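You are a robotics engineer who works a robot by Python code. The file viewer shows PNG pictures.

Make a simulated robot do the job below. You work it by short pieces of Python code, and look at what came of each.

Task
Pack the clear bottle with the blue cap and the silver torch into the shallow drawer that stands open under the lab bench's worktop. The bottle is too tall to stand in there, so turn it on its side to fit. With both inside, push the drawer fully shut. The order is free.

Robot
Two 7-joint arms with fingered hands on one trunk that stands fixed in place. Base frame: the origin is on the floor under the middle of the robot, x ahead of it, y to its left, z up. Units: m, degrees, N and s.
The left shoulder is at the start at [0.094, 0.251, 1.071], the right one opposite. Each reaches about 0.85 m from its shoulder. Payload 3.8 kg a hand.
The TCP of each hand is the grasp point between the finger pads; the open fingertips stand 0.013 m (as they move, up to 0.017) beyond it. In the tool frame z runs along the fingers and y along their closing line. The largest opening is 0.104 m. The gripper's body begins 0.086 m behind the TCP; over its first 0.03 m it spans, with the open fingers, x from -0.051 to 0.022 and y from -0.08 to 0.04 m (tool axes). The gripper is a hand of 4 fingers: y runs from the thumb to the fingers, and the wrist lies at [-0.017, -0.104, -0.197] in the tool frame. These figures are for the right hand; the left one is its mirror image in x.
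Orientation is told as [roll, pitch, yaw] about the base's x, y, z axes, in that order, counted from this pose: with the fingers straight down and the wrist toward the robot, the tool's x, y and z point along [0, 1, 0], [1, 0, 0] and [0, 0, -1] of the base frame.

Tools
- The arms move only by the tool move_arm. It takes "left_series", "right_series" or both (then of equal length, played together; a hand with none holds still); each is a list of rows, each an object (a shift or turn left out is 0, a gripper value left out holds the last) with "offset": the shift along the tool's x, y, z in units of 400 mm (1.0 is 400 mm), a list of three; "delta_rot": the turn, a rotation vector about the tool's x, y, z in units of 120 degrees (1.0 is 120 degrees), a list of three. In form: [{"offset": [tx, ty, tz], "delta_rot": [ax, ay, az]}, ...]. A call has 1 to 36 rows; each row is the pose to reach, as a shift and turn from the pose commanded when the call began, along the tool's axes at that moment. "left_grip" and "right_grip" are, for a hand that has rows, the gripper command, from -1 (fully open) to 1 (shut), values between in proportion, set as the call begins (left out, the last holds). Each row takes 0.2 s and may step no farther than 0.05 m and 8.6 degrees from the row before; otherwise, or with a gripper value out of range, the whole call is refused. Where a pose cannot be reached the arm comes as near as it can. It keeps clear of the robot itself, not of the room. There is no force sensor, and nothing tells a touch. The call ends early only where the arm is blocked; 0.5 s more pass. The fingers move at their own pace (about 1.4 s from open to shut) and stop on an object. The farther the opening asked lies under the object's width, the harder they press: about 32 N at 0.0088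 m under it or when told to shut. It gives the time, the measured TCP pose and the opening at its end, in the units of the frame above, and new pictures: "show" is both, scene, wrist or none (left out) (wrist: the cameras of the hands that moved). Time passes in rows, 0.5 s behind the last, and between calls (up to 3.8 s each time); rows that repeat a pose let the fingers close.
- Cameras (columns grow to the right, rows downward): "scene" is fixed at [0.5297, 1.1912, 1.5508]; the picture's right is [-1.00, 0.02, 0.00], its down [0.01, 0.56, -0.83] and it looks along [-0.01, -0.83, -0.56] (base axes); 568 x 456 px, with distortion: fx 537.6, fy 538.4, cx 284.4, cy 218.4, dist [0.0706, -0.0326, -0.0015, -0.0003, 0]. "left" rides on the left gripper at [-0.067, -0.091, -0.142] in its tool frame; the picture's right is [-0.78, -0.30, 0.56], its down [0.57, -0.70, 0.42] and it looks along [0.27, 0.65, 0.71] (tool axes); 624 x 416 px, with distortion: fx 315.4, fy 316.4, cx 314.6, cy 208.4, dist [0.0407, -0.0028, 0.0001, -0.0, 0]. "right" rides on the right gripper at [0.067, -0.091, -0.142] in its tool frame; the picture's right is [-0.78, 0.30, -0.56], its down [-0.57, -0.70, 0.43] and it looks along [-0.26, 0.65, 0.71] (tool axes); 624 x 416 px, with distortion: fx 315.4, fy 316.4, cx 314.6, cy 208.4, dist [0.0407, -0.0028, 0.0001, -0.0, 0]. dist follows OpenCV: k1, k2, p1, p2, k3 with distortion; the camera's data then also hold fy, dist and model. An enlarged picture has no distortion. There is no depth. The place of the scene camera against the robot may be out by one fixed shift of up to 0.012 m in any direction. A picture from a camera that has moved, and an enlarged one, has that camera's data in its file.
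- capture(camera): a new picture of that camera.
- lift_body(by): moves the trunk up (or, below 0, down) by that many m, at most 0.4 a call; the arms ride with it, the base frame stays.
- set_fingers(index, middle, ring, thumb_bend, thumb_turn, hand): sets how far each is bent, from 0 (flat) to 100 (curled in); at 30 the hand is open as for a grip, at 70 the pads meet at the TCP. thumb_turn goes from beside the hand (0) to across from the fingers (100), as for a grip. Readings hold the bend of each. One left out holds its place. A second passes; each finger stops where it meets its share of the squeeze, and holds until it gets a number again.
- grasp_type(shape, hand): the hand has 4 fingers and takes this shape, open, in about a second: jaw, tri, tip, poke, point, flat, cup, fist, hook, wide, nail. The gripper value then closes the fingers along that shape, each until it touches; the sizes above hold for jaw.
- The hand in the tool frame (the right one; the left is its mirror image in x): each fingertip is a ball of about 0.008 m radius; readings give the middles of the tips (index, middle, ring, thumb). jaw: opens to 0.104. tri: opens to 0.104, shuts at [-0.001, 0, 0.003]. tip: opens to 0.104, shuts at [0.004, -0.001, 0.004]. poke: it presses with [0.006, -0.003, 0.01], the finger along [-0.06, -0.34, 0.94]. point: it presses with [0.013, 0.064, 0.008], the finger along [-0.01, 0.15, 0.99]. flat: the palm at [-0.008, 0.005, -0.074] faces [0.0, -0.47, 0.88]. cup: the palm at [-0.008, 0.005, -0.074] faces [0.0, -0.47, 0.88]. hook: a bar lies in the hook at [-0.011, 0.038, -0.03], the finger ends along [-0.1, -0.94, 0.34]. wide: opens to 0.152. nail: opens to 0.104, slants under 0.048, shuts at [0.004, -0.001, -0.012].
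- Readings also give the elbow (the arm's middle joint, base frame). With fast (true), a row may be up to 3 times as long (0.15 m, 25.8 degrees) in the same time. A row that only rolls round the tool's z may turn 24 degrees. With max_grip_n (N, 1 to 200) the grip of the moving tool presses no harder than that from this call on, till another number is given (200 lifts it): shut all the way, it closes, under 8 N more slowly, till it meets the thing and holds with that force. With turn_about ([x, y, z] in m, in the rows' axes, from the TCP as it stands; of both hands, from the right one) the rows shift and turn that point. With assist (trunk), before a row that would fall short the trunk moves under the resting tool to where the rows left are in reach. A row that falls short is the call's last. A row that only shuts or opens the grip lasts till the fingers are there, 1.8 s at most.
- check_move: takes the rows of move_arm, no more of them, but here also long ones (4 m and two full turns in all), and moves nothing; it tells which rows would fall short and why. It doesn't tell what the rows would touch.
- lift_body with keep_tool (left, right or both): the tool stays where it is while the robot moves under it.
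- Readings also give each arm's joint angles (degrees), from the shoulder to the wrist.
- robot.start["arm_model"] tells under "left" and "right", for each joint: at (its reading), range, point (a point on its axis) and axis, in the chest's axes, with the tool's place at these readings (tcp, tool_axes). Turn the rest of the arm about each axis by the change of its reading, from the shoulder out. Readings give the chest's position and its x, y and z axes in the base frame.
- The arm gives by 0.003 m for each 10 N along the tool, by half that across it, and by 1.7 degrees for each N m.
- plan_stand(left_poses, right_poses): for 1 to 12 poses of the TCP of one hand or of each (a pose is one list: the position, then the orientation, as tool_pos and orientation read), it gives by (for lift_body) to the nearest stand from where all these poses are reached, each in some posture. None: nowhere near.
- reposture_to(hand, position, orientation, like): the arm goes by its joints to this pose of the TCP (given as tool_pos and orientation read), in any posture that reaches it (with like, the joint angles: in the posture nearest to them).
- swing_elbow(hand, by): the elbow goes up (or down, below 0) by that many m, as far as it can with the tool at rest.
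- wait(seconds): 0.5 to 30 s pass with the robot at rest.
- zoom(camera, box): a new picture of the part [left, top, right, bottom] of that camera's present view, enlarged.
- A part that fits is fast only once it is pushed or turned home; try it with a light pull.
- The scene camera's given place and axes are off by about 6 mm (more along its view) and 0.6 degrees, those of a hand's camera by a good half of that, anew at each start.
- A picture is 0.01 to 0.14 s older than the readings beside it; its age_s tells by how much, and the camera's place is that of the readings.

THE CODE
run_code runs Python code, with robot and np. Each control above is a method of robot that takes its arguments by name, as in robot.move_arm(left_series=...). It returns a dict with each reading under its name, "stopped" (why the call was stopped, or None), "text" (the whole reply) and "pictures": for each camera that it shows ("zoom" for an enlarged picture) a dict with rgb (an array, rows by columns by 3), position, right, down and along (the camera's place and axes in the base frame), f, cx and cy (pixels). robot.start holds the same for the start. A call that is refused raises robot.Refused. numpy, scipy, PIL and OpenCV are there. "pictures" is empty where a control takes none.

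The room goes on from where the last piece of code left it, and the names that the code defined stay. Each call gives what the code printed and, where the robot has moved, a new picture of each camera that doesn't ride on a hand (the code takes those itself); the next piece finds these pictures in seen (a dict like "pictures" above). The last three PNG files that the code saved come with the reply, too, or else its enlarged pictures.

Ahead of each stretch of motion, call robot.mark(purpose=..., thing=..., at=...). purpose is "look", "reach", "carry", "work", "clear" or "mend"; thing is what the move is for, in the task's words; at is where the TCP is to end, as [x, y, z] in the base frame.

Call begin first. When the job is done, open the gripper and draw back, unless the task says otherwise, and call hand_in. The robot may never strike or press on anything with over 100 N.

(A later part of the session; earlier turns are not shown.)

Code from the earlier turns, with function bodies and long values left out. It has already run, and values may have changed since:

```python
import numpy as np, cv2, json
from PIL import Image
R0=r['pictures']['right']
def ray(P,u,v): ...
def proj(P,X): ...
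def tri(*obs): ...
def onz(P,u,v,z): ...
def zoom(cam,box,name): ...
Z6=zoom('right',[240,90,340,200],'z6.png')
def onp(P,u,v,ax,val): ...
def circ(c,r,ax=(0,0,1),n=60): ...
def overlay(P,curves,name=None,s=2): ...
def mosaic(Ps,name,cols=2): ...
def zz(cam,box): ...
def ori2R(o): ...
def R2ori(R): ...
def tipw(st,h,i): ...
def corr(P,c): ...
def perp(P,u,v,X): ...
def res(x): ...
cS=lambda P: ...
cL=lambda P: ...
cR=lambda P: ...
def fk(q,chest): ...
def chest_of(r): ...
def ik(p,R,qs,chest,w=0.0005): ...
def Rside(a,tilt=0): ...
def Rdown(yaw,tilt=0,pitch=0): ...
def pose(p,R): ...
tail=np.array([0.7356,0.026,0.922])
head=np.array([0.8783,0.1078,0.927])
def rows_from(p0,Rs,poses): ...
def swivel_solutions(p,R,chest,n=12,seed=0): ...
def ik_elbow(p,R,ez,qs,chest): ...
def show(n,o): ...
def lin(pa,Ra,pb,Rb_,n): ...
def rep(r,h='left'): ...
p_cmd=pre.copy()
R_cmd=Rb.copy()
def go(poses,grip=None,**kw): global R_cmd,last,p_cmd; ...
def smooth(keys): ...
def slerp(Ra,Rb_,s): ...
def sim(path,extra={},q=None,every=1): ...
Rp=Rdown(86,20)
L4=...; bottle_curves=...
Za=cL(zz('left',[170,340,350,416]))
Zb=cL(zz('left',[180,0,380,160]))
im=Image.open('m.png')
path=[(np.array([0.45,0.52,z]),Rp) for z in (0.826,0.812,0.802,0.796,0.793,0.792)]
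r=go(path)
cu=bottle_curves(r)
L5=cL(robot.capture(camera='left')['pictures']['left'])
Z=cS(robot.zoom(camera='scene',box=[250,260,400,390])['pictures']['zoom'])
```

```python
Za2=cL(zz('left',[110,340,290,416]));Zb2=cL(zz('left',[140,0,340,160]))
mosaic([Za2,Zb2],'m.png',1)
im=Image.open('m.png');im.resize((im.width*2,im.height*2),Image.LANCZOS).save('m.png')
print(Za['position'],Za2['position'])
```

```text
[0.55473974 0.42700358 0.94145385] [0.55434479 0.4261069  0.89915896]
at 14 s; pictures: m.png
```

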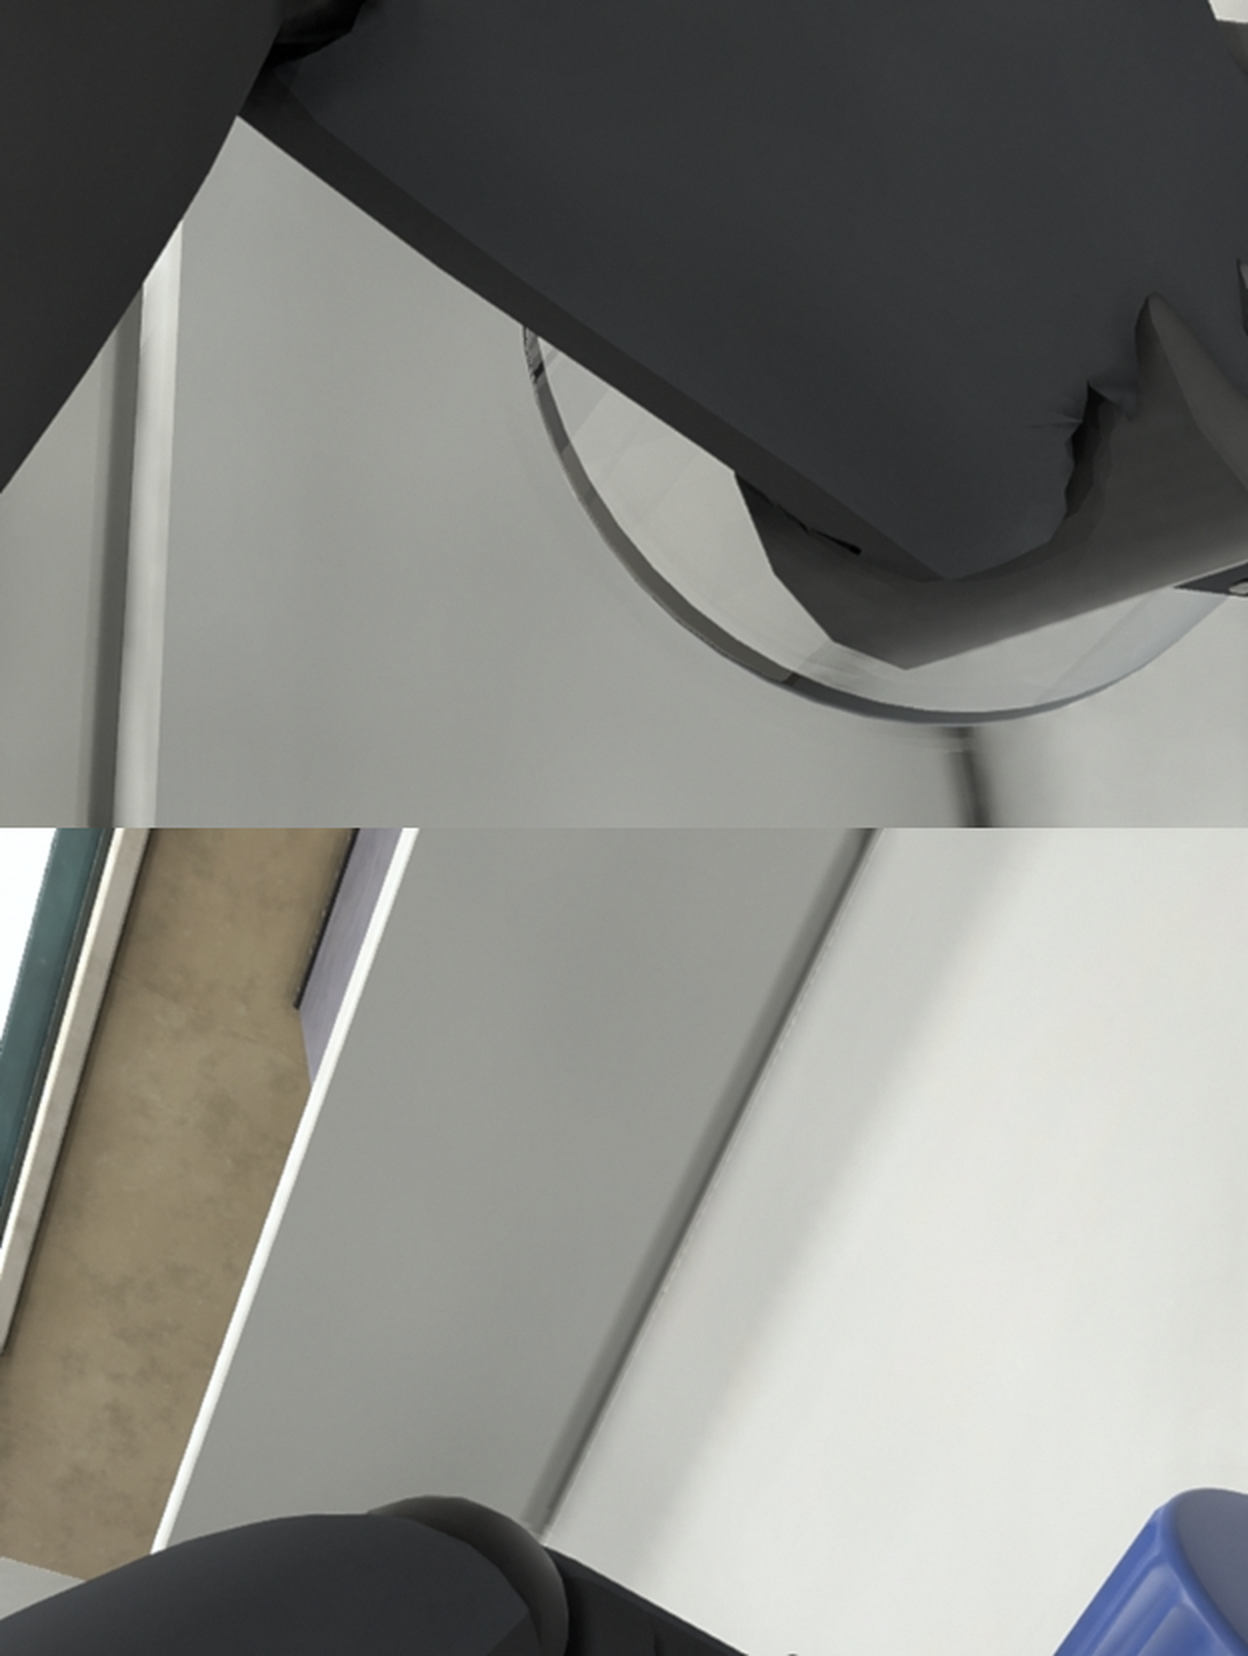

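```python
print('front floor',[onp(Za2,u/2,v/2,0,0.316) for u,v in [(965,750),(983,824)]])
print('far floor',[onp(Zb2,u/2,(v-828)/2,1,0.816) for u,v in [(880,832),(700,1215),(548,1530)]])
print('far top',[onp(Zb2,u/2,(v-828)/2,1,0.816) for u,v in [(418,832),(167,1545)]])
# torch: refine from the unobstructed scene view
Zt=cS(zz('scene',[112,140,208,200]))
def torch_curves(tail,head):
    u=(head-tail)/np.linalg.norm(head-tail)
    return [circ(tail,0.0145,u),circ(tail+u*0.03,0.014,u),circ(tail+u*0.09,0.014,u),circ(head,0.021,u),circ(head-u*0.035,0.0215,u),np.linspace(tail,head,5)]
tc=torch_curves(tail,head)
a=overlay(Zt,tc);b=overlay(cR(Z6),tc)
W=Image.new('RGB',(1248,906+828));W.paste(a,(0,0));W.paste(b,(0,906));W.save('o.png')
```

```text
front floor [array([0.316 , 0.5098, 0.7705]), array([0.316 , 0.5025, 0.7699])]
far floor [array([0.5498, 0.816 , 0.7664]), array([0.4633, 0.816 , 0.7666]), array([0.3759, 0.816 , 0.7677])]
far top [array([0.5047, 0.816 , 0.8465]), array([0.34  , 0.816 , 0.8473])]
at 14 s; pictures: o.png
```

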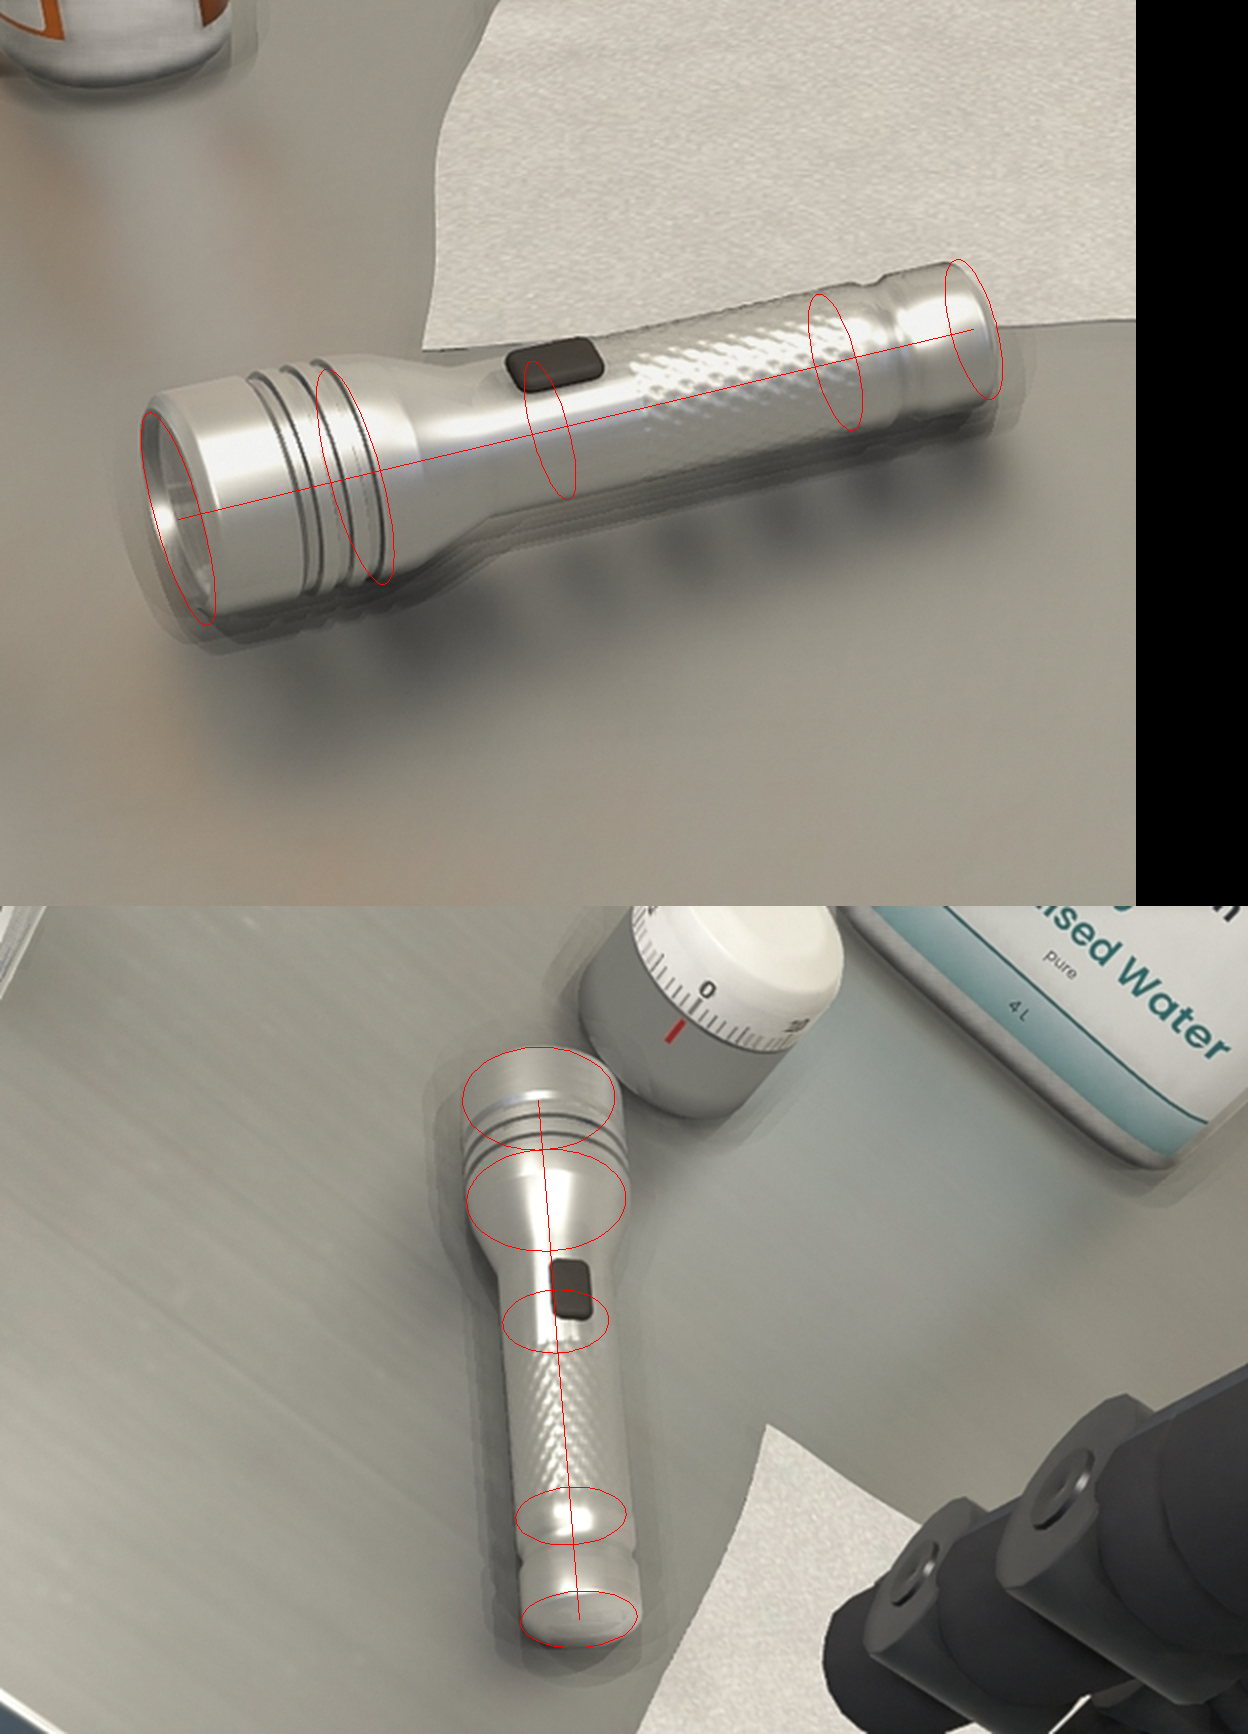

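```python
tail=np.array([0.7352,0.0252,0.9225]);head=np.array([0.8783,0.1072,0.929]);ud=(head-tail)/np.linalg.norm(head-tail)
Rt=Rdown(-60.2,23)
TG=tail+ud*0.058;TG[2]=0.930
Tpre=TG+np.array([-0.018,-0.010,0.07])
P0=p_cmd.copy()
up=[(P0,Rp)]*2+smooth([(0,P0,Rp),(5,P0+[0,0,0.085],Rdown(80,20))])
q=sim(up,every=3)
keys=[(0,up[-1][0],up[-1][1]),(5,[0.485,0.475,0.965],Rdown(52,20)),(11,[0.60,0.31,1.02],Rdown(8,21)),(17,[0.72,0.115,1.02],Rdown(-37,22)),(22,Tpre,Rt)]
path2=smooth(keys)
_p,_R=p_cmd,R_cmd;p_cmd,R_cmd=up[-1];q=sim(path2+[(Tpre*0.5+TG*0.5,Rt),(TG,Rt)],dict(cam=[-0.067,-0.091,-0.142],wr=[0.017,-0.104,-0.197]),q=q,every=2);p_cmd,R_cmd=_p,_R
ck=robot.check_move(left_series=rows_from(p_cmd,R_cmd,up+path2+[(TG,Rt)]))['text'];print(ck)
if 'every row is in reach' in ck:
    robot.mark(purpose='clear',thing='clear bottle with the blue cap',at=[float(v) for v in up[-1][0]])
    r=go(up,grip=-1)
    Z=cS(robot.zoom(camera='scene',box=[250,260,400,390])['pictures']['zoom']);overlay(Z,cu,'z.png')
```

```text
1 [0.45  0.52  0.792] 0.000 0.0 [  98.   69. -102.  101.   61. -109.  111.] e0.000 elb [0.24 0.54 1.06] {}
4 [0.45  0.52  0.822] 0.021 1.5 [ 101.   70. -101.  103.   61. -112.  107.] e0.000 elb [0.23 0.55 1.07] {}
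7 [0.45  0.52  0.877] 0.009 0.6 [ 117.   71. -110.  106.   64. -114.  102.] e0.000 elb [0.22 0.55 1.1 ] {}
1 [0.452 0.517 0.884] 0.008 1.9 [ 119.   71. -111.  107.   64. -114.  101.] e0.000 elb [0.22 0.55 1.1 ] {'cam': [0.542, 0.405, 0.995], 'wr': [0.481, 0.405, 1.075]}
3 [0.465 0.5   0.925] 0.026 6.8 [ 125.   71. -110.  111.   64. -114.   91.] e0.000 elb [0.22 0.55 1.12] {'cam': [0.531, 0.372, 1.036], 'wr': [0.471, 0.385, 1.116]}
5 [0.485 0.475 0.965] 0.024 7.0 [ 129.   69. -108.  113.   64. -112.   79.] e0.000 elb [0.22 0.54 1.13] {'cam': [0.517, 0.335, 1.076], 'wr': [0.461, 0.361, 1.156]}
7 [0.515 0.434 0.99 ] 0.032 7.1 [ 130.   64. -106.  112.   65. -107.   71.] e0.000 elb [0.25 0.53 1.15] {'cam': [0.513, 0.289, 1.1], 'wr': [0.466, 0.328, 1.181]}
9 [0.557 0.373 1.011] 0.040 7.6 [ 130.   55. -103.  109.   67. -101.   63.] e0.000 elb [0.28 0.5  1.17] {'cam': [0.518, 0.234, 1.12], 'wr': [0.483, 0.283, 1.201]}
11 [0.6  0.31 1.02] 0.037 7.5 [ 128.   47. -101.  103.   68.  -92.   53.] e0.000 elb [0.31 0.47 1.18] {'cam': [0.526, 0.185, 1.129], 'wr': [0.505, 0.241, 1.21]}
13 [0.643 0.242 1.02 ] 0.042 8.0 [125.  39. -99.  95.  69. -83.  42.] e0.000 elb [0.34 0.43 1.18] {'cam': [0.537, 0.141, 1.128], 'wr': [0.532, 0.2, 1.21]}
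15 [0.686 0.17  1.02 ] 0.041 7.8 [122.  29. -97.  84.  71. -73.  27.] e0.000 elb [0.37 0.38 1.17] {'cam': [0.557, 0.101, 1.127], 'wr': [0.568, 0.159, 1.209]}
17 [0.72  0.115 1.02 ] 0.028 6.3 [118.  21. -94.  71.  76. -65.  10.] e0.000 elb [0.39 0.34 1.16] {'cam': [0.578, 0.078, 1.127], 'wr': [0.602, 0.131, 1.209]}
19 [0.746 0.076 1.013] 0.024 6.2 [115.  14. -90.  58.  82. -60.  -9.] e0.000 elb [0.4  0.3  1.15] {'cam': [0.598, 0.069, 1.118], 'wr': [0.633, 0.116, 1.201]}
21 [0.765 0.048 1.002] 0.015 3.9 [111.   8. -86.  46.  88. -58. -27.] e0.000 elb [0.41 0.26 1.13] {'cam': [0.617, 0.065, 1.107], 'wr': [0.658, 0.105, 1.19]}
23 [0.776 0.049 0.965] 0.036 0.0 [108.   6. -86.  42.  88. -55. -32.] e0.000 elb [0.41 0.26 1.11] {'cam': [0.63, 0.07, 1.07], 'wr': [0.672, 0.109, 1.153]}
24 [0.785 0.054 0.93 ] 0.036 0.0 [104.   6. -86.  39.  88. -52. -34.] e0.000 elb [0.42 0.25 1.09] {'cam': [0.639, 0.075, 1.035], 'wr': [0.681, 0.114, 1.118]}
every row is in reach
left fingertips at the last pose, as now bent (base frame): [[0.795, 0.023, 0.923], [0.813, 0.03, 0.931], [0.831, 0.036, 0.943], [0.767, 0.089, 0.927]]
t 17.1 stopped None pos [0.4492, 0.5206, 0.8796] ori [20.0, -0.2, 80.0] w 0.0946
 q [114.2, 72.5, -106.1, 107.4, 63.3, -115.6, 102.0] elbow [0.2184, 0.5487, 1.0977] chest [0.0769, 0.0021, 1.0767] bend [32.0, 30.0, 30.0, 35.0, 98.0]
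 err [-0.8  0.6  2.6] 0.2
["left joints allow a turn about the tool's z of: [190.0, -60.0]"]
at 17 s; pictures: scene, z.png
```

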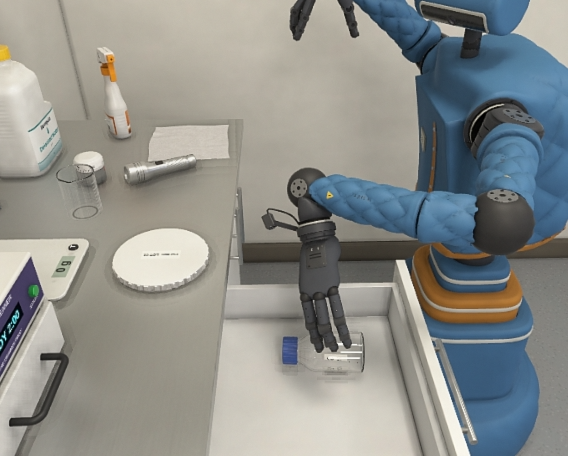

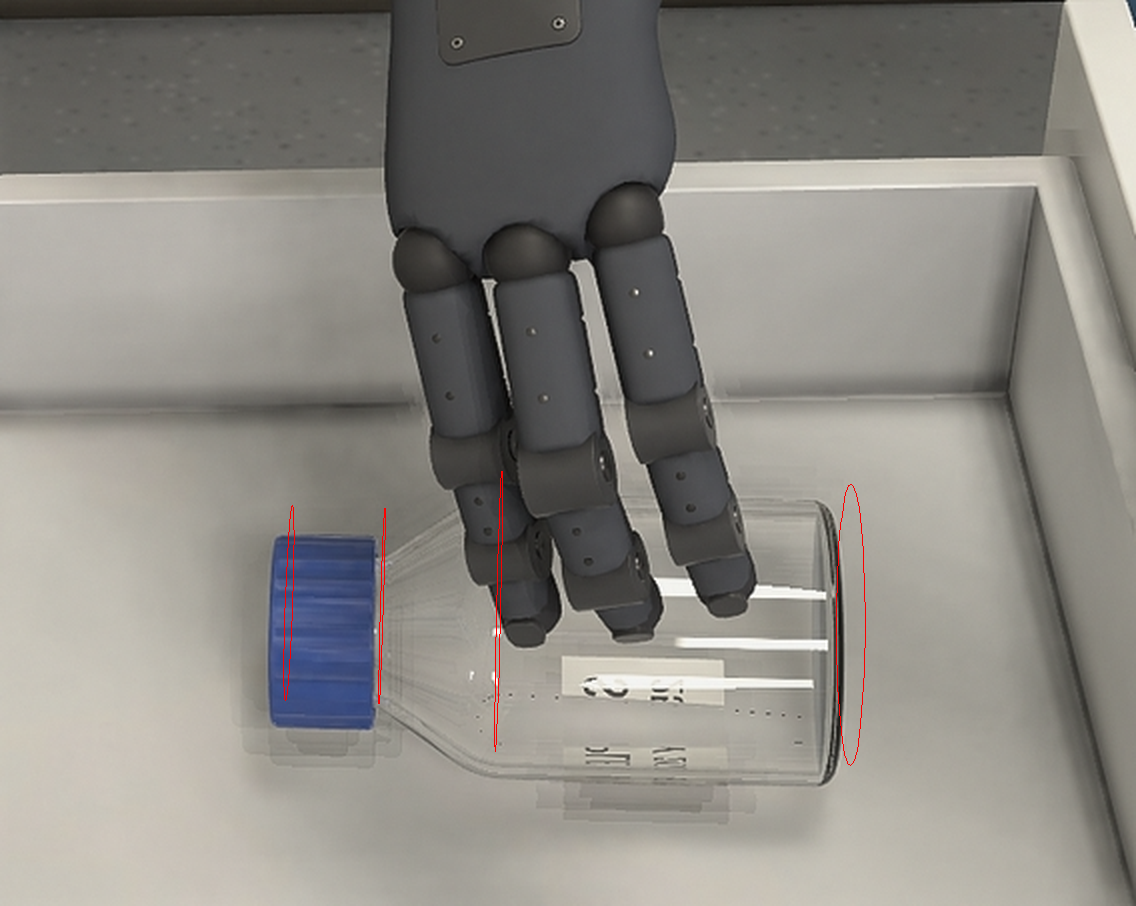

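```python
ck=robot.check_move(left_series=rows_from(p_cmd,R_cmd,path2+[(TG,Rt)]))['text'];print(ck)
if 'every row is in reach' in ck:
    robot.mark(purpose='reach',thing='silver torch',at=[float(v) for v in TG])
    r=go(path2,grip=-0.3);print(r['left_fingertips'])
    def torch_curves(tail,head):
        u=(head-tail)/np.linalg.norm(head-tail)
        return [circ(tail+u*0.003,0.0155,u),circ(tail+u*0.03,0.0155,u),circ(tail+u*0.09,0.0155,u),circ(head-u*0.003,0.023,u),circ(head-u*0.035,0.023,u),np.linspace(tail,head,5)]
    tc=torch_curves(tail,head)
    L6=cL(robot.capture(camera='left')['pictures']['left']);overlay(L6,tc,'l6.png')
    Z=cS(robot.zoom(camera='scene',box=[90,60,270,210])['pictures']['zoom']);overlay(Z,tc+[np.array([tipw(r,'left',i)]) for i in range(4)],'z.png')
```

```text
every row is in reach
left fingertips at the last pose, as now bent (base frame): [[0.806, -0.002, 0.924], [0.825, 0.008, 0.931], [0.844, 0.018, 0.943], [0.755, 0.107, 0.929]]
t 25.0 stopped None pos [0.767, 0.0438, 0.9998] ori [22.9, 0.3, -59.9] w 0.0679
 q [111.1, 7.3, -83.9, 45.4, 86.8, -59.6, -28.2] elbow [0.4143, 0.262, 1.1298] chest [0.0787, 0.0009, 1.0749] bend [44.0, 44.0, 44.0, 44.0, 99.0]
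 err [-0.5 -0.2 -0.2] 0.44
["left joints allow a turn about the tool's z of: [10.0, -110.0]"]
[[-0.0111, 0.0407, 0.0035], [0.0116, 0.0419, 0.004], [0.0331, 0.0415, 0.0005], [0.0002, -0.0421, 0.0021]]
at 25 s; pictures: scene, l6.png, z.png
```

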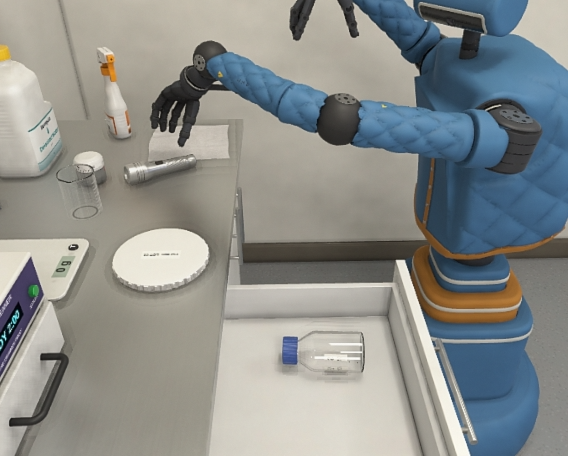

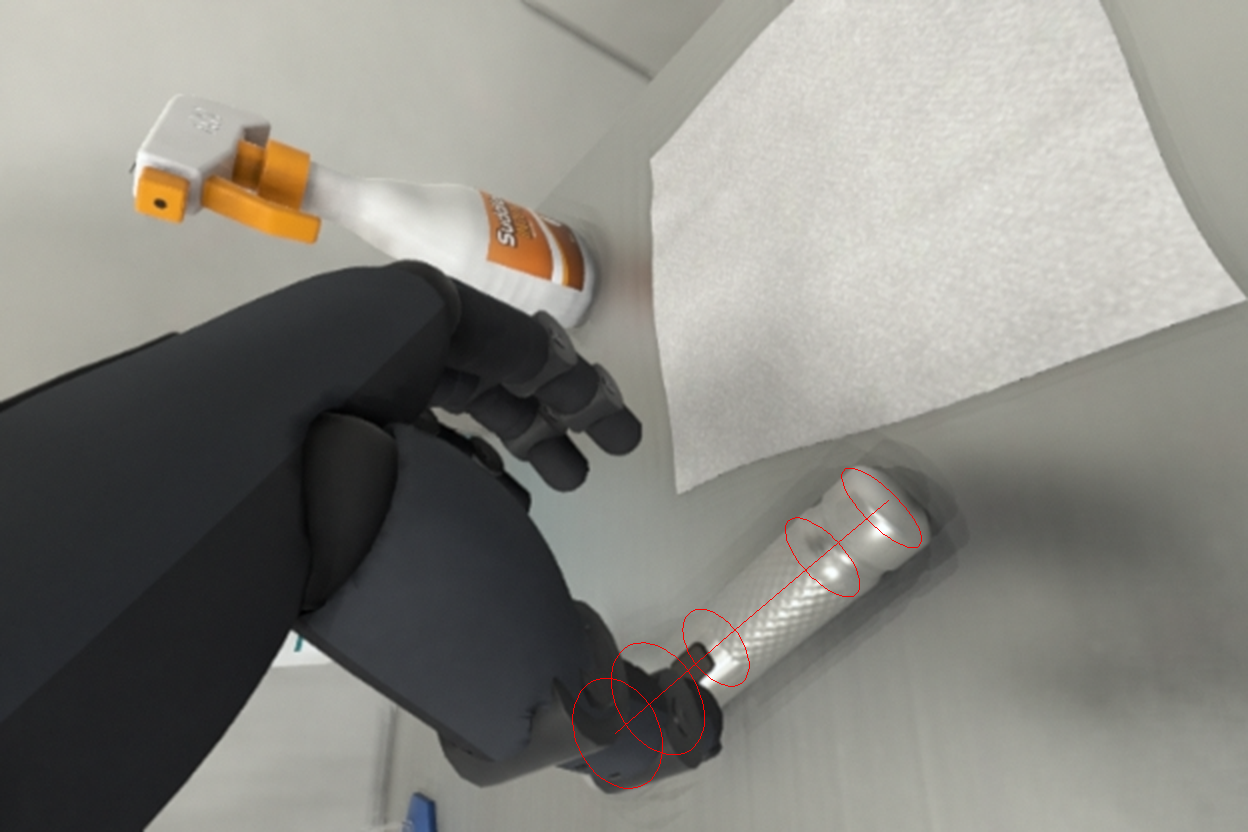

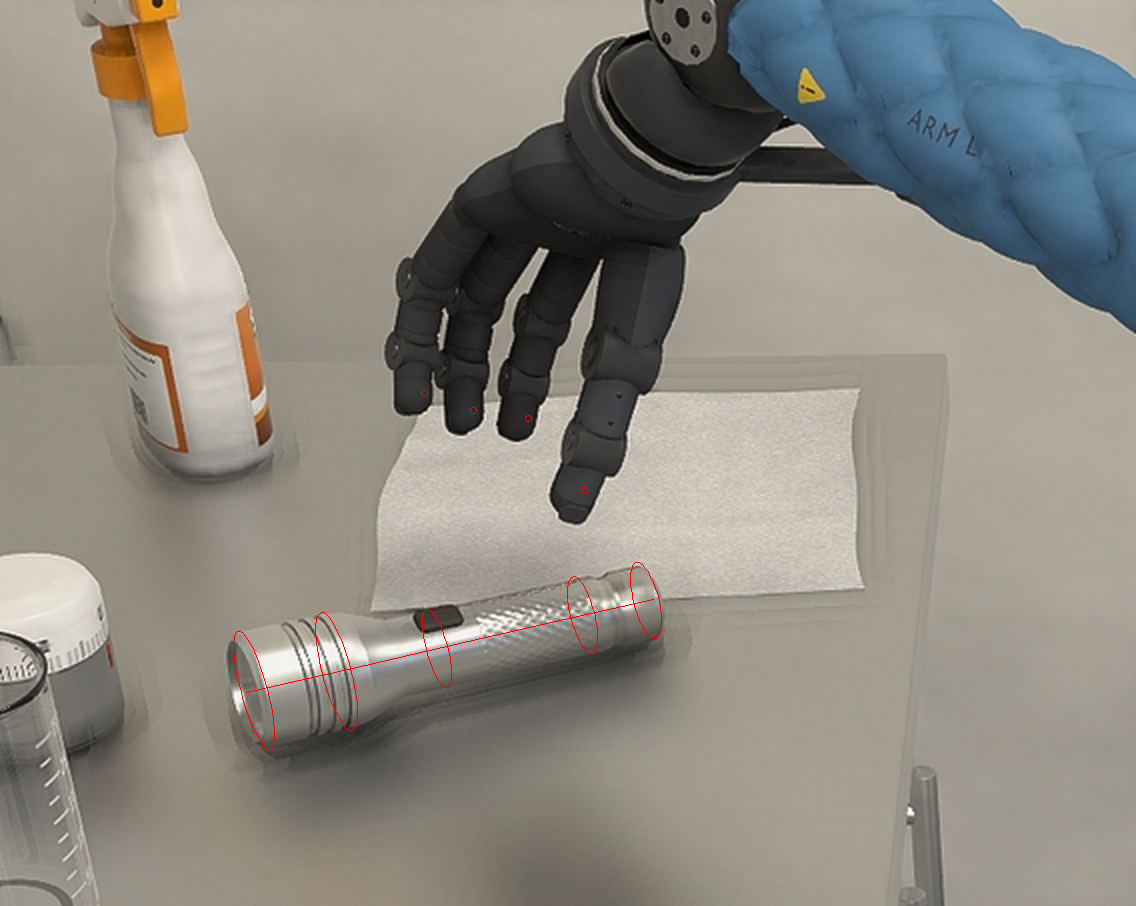

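```python
h=lambda u:(u+0.5)/2-0.5
print(tri((L6,h(678),h(494)),(Z,h(371),h(610)),(cR(Z6),384,260)))
print(tri((L6,h(678),h(494)),(cR(Z6),384,260)))
print(tri((L6,h(678),h(494)),(Z,h(371),h(610))))
print(tri((L6,h(1247),h(298)),(Z,h(863),h(589)),(cR(R0),280.2,230.2)))
print(tri((L6,h(1247),h(298)),(cR(R0),280.2,230.2)))
print('switch',tri((L6,h(692),h(662)),(Z,h(438),h(618)),(cR(Z6),285,191)))
Zl=cL(zz('left',[330,210,490,370]));overlay(Zl,tc,'zl.png')
```

```text
(array([0.8539, 0.0026, 0.9074]), [0.001, 0.0, 0.001])
(array([0.8442, 0.0048, 0.9157]), [0.001, 0.001])
(array([0.8539, 0.0034, 0.9081]), [0.0003, 0.0003])
(array([ 0.6525, -0.0098,  0.9082]), [0.0034, 0.0021, 0.002])
(array([ 0.6477, -0.0071,  0.9182]), [0.0006, 0.0006])
switch (array([0.8095, 0.0743, 0.9415]), [0.0006, 0.0003, 0.0007])
at 25 s; pictures: zl.png
```

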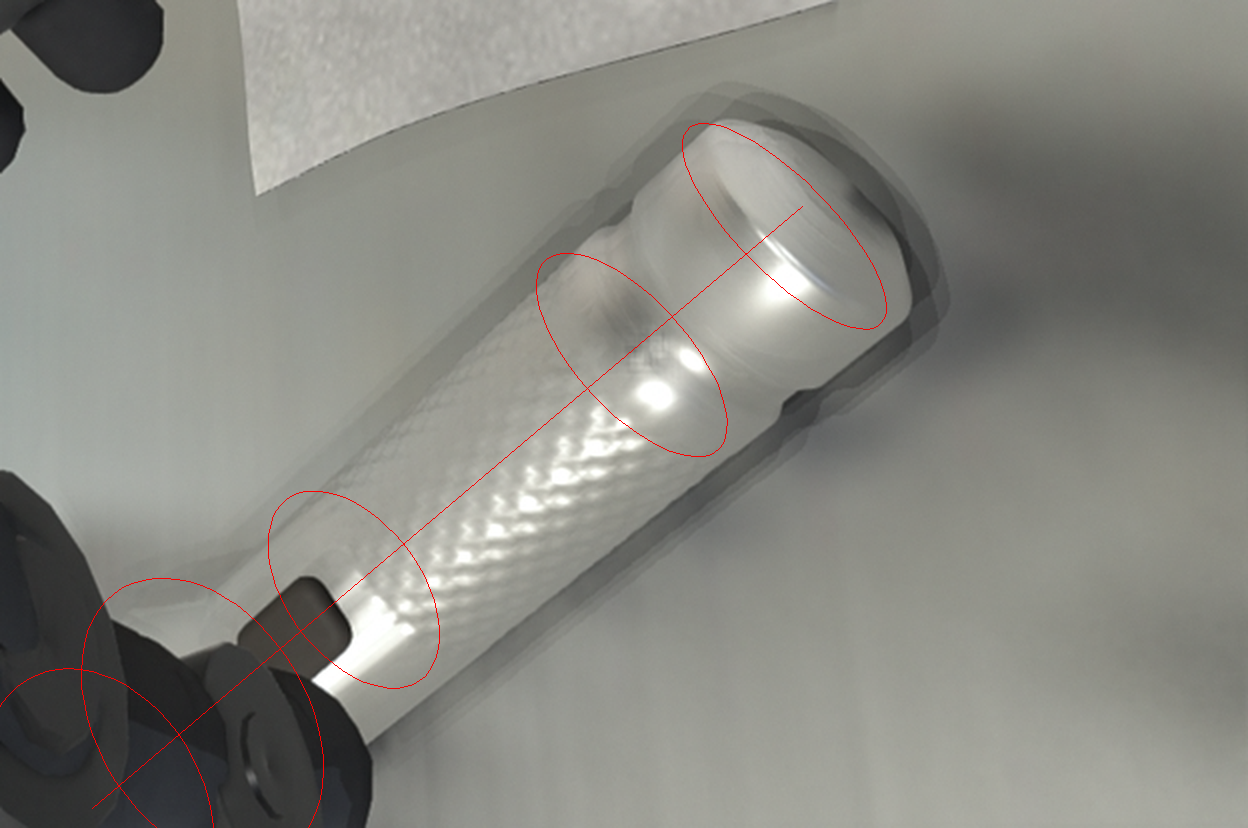

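```python
TG=tail+ud*0.056-Rt[:,1]*0.0015;TG[2]=0.928
path=[(Tpre+(TG-Tpre)*t,Rt) for t in (0.18,0.45,0.7,0.88,0.97,1.0)]
r=go(path)
if r['stopped'] is None and abs(r['left_tool_pos'][2]-TG[2])<0.003:
    r=robot.set_fingers(index=70,middle=70,thumb_bend=70,hand='left');last=r;rep(r);print(r['left_fingertips'])
L7=cL(robot.capture(camera='left')['pictures']['left']);overlay(L7,tc,'l7.png')
Z=cS(robot.zoom(camera='scene',box=[110,100,230,200])['pictures']['zoom']);overlay(Z,tc+[np.array([tipw(r,'left',i)]) for i in range(4)],'z.png')
```

```text
t 26.5 stopped None pos [0.7839, 0.0536, 0.9288] ori [22.9, 0.3, -60.1] w 0.0679
 q [105.5, 7.7, -87.0, 43.8, 87.1, -52.8, -30.8] elbow [0.4162, 0.2669, 1.093] chest [0.0795, 0.0011, 1.0717] bend [44.0, 44.0, 44.0, 44.0, 99.0]
 err [ 0.9 -0.7  0.8] 0.33
["left joints allow a turn about the tool's z of: [10.0, -100.0]"]
t 28.3 stopped None pos [0.7835, 0.0537, 0.9292] ori [22.8, 0.2, -60.1] w 0.0243
 q [105.5, 7.8, -86.9, 43.9, 87.1, -52.7, -30.8] elbow [0.4162, 0.2669, 1.093] chest [0.0792, 0.0012, 1.0718] bend [53.0, 55.0, 44.0, 70.0, 98.0]
[[-0.0085, 0.0258, 0.0075], [0.011, 0.0238, 0.0083], [0.0331, 0.0415, 0.0005], [-0.0053, -0.0131, 0.0052]]
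at 28 s; pictures: scene, l7.png, z.png
```

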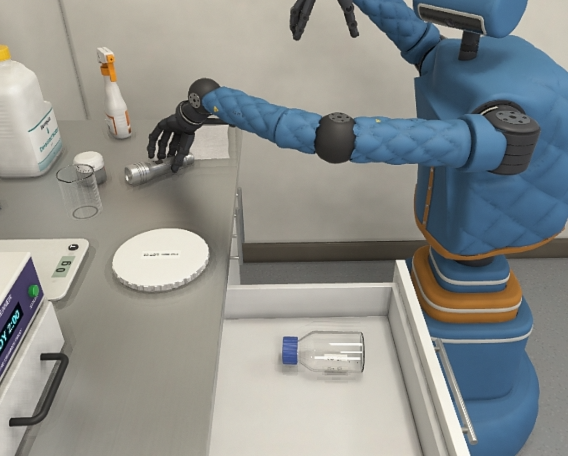

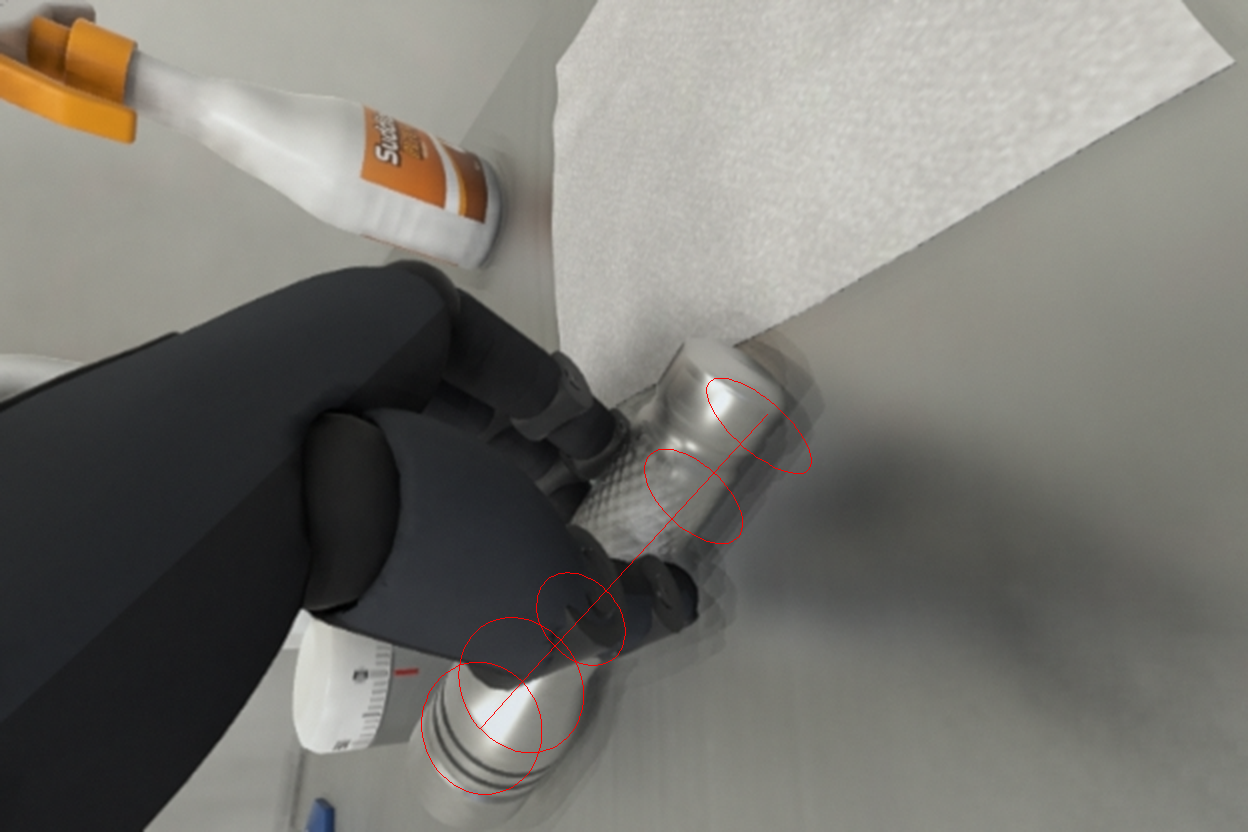

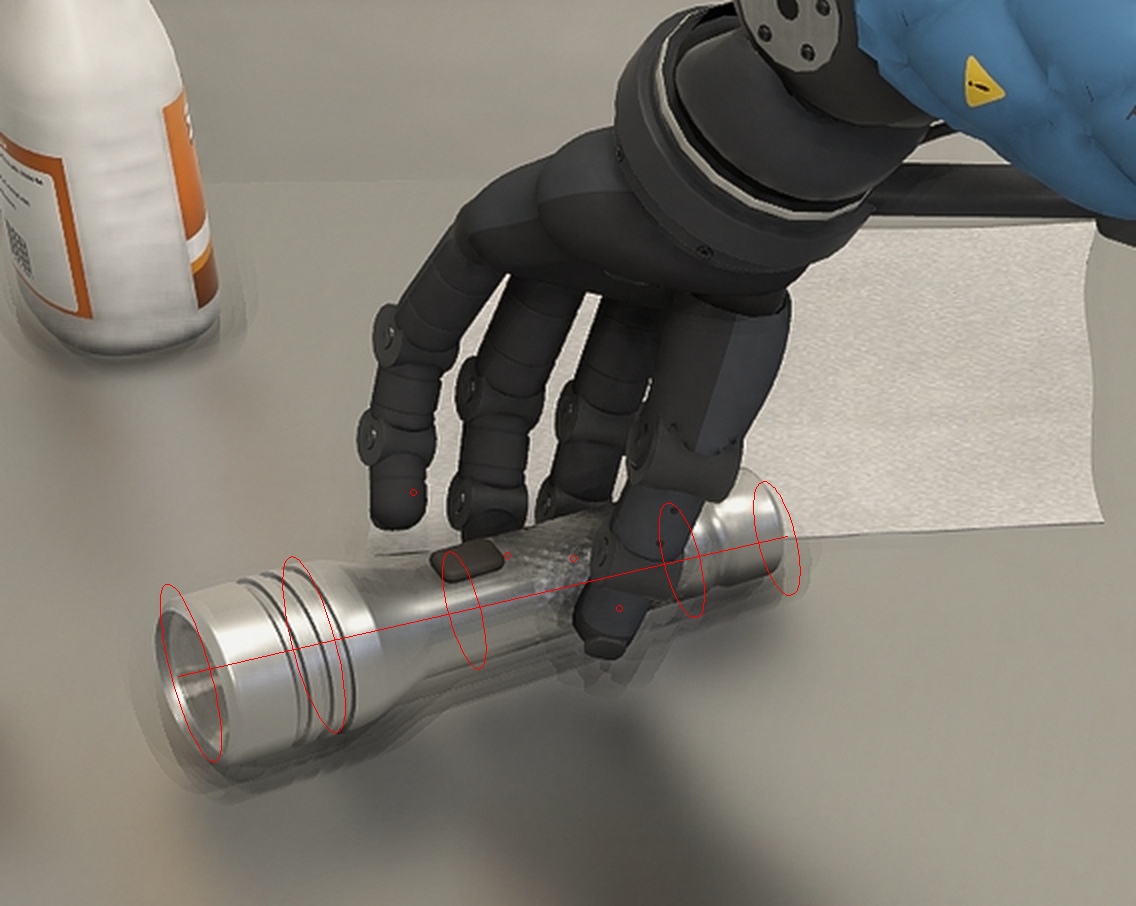

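```python
print('tail',tri((L7,h(742),h(372)),(Z,h(765),h(520))),'head',tri((L7,h(463),h(772)),(Z,h(192),h(680))))
robot.mark(purpose='carry',thing='silver torch',at=[0.47,0.67,0.788])
path=[(TG+np.array(d),Rt) for d in ([0,0,0.005],[-0.001,0.001,0.015],[-0.004,0.003,0.028],[-0.008,0.007,0.04])]
r=go(path);print(r['left_fingertips'])
L8=cL(robot.capture(camera='left')['pictures']['left']);overlay(L8,[],'l8.png')
Z8b=cS(robot.zoom(camera='scene',box=[110,100,230,200])['pictures']['zoom']);overlay(Z8b,[np.array([tipw(r,'left',i)]) for i in range(4)],'z.png')
```

```text
tail (array([0.7432, 0.0116, 0.9209]), [0.0006, 0.0006]) head (array([0.8714, 0.12  , 0.9362]), [0.0012, 0.0012])
t 29.5 stopped None pos [0.7748, 0.0617, 0.9665] ori [22.8, 0.2, -60.1] w 0.0242
 q [108.6, 10.1, -85.4, 47.6, 87.0, -56.6, -29.1] elbow [0.4137, 0.2776, 1.1129] chest [0.0796, 0.0013, 1.0717] bend [53.0, 54.0, 44.0, 71.0, 98.0]
 err [-0.2  0.4 -1.5] 0.3
["left joints allow a turn about the tool's z of: [10.0, -110.0]"]
[[-0.0085, 0.0258, 0.0075], [0.0114, 0.0248, 0.0081], [0.0331, 0.0415, 0.0005], [-0.0064, -0.0134, 0.0041]]
at 30 s; pictures: scene, l8.png, z.png
```

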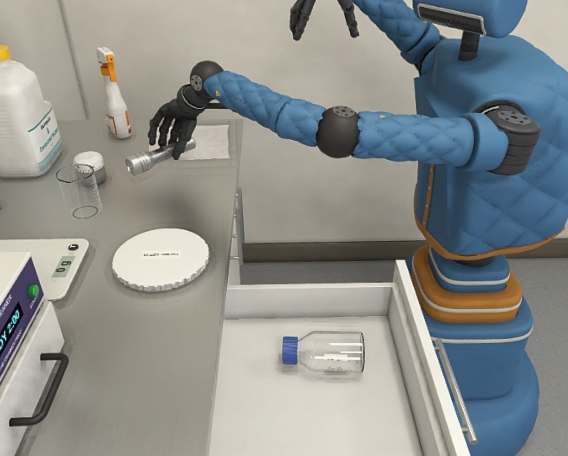

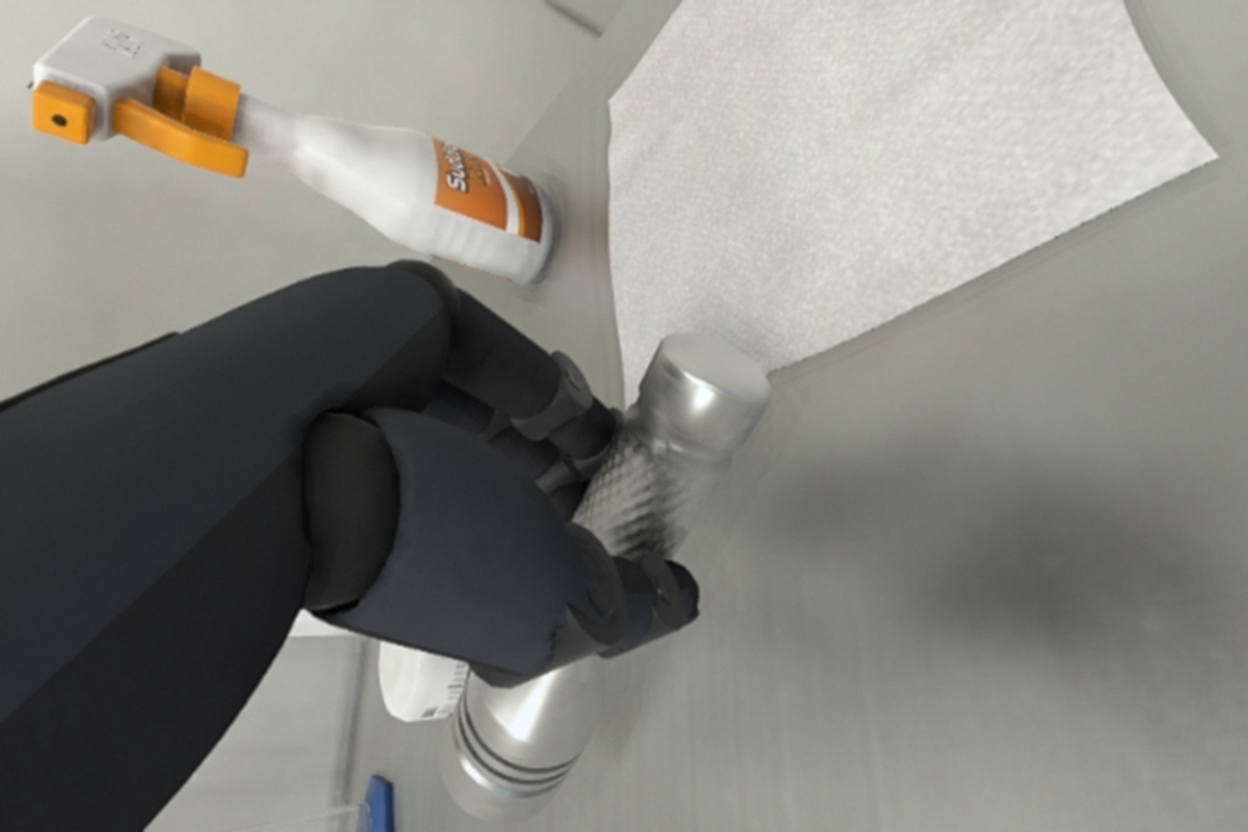

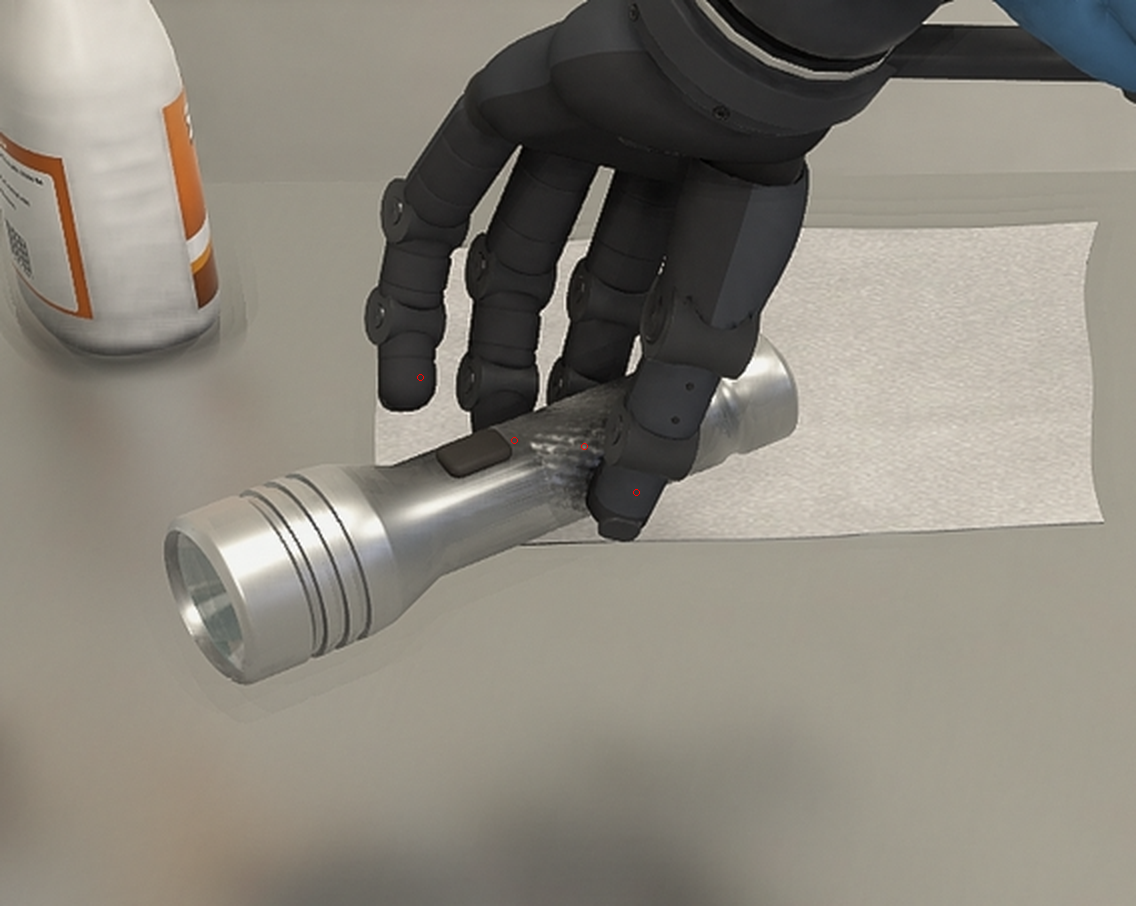

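```python
L9=cL(robot.capture(camera='left')['pictures']['left'])
d=np.abs(L9['rgb'].astype(float)-L8['rgb'].astype(float)).mean(2)
Image.fromarray(np.clip(d*6,0,255).astype('uint8')).resize((1248,832)).save('d.png')
t1=tri((L8,h(716),h(364)),(Z8b,h(776),h(382)));h1=tri((L8,h(492),h(772)),(Z8b,h(205),h(604)))
print(t1,h1,np.linalg.norm(h1[0]-t1[0]))
pm=np.array(last['left_tool_pos']);Rm=ori2R(last['left_orientation'])
t_t=Rm.T@(t1[0]-pm);t_h=Rm.T@(h1[0]-pm);u=(h1[0]-t1[0]);print(t_t,t_h,'az',np.degrees(np.arctan2(u[1],u[0])),'el',np.degrees(np.arcsin(u[2]/np.linalg.norm(u))))
tc2=torch_curves(t1[0],h1[0]);overlay(L9,tc2,'l8.png');overlay(Z8b,tc2,'z.png')
```

```text
(array([0.735 , 0.0167, 0.9642]), [0.0004, 0.0004]) (array([0.8622, 0.1275, 0.9613]), [0.0007, 0.0007]) 0.16871541126998446
[-0.05335111  0.01917845 -0.0200044 ] [ 0.09805087 -0.01345574  0.04690853] az 41.058118597601975 el -0.984888946167676
at 30 s; pictures: d.png, l8.png, z.png
```

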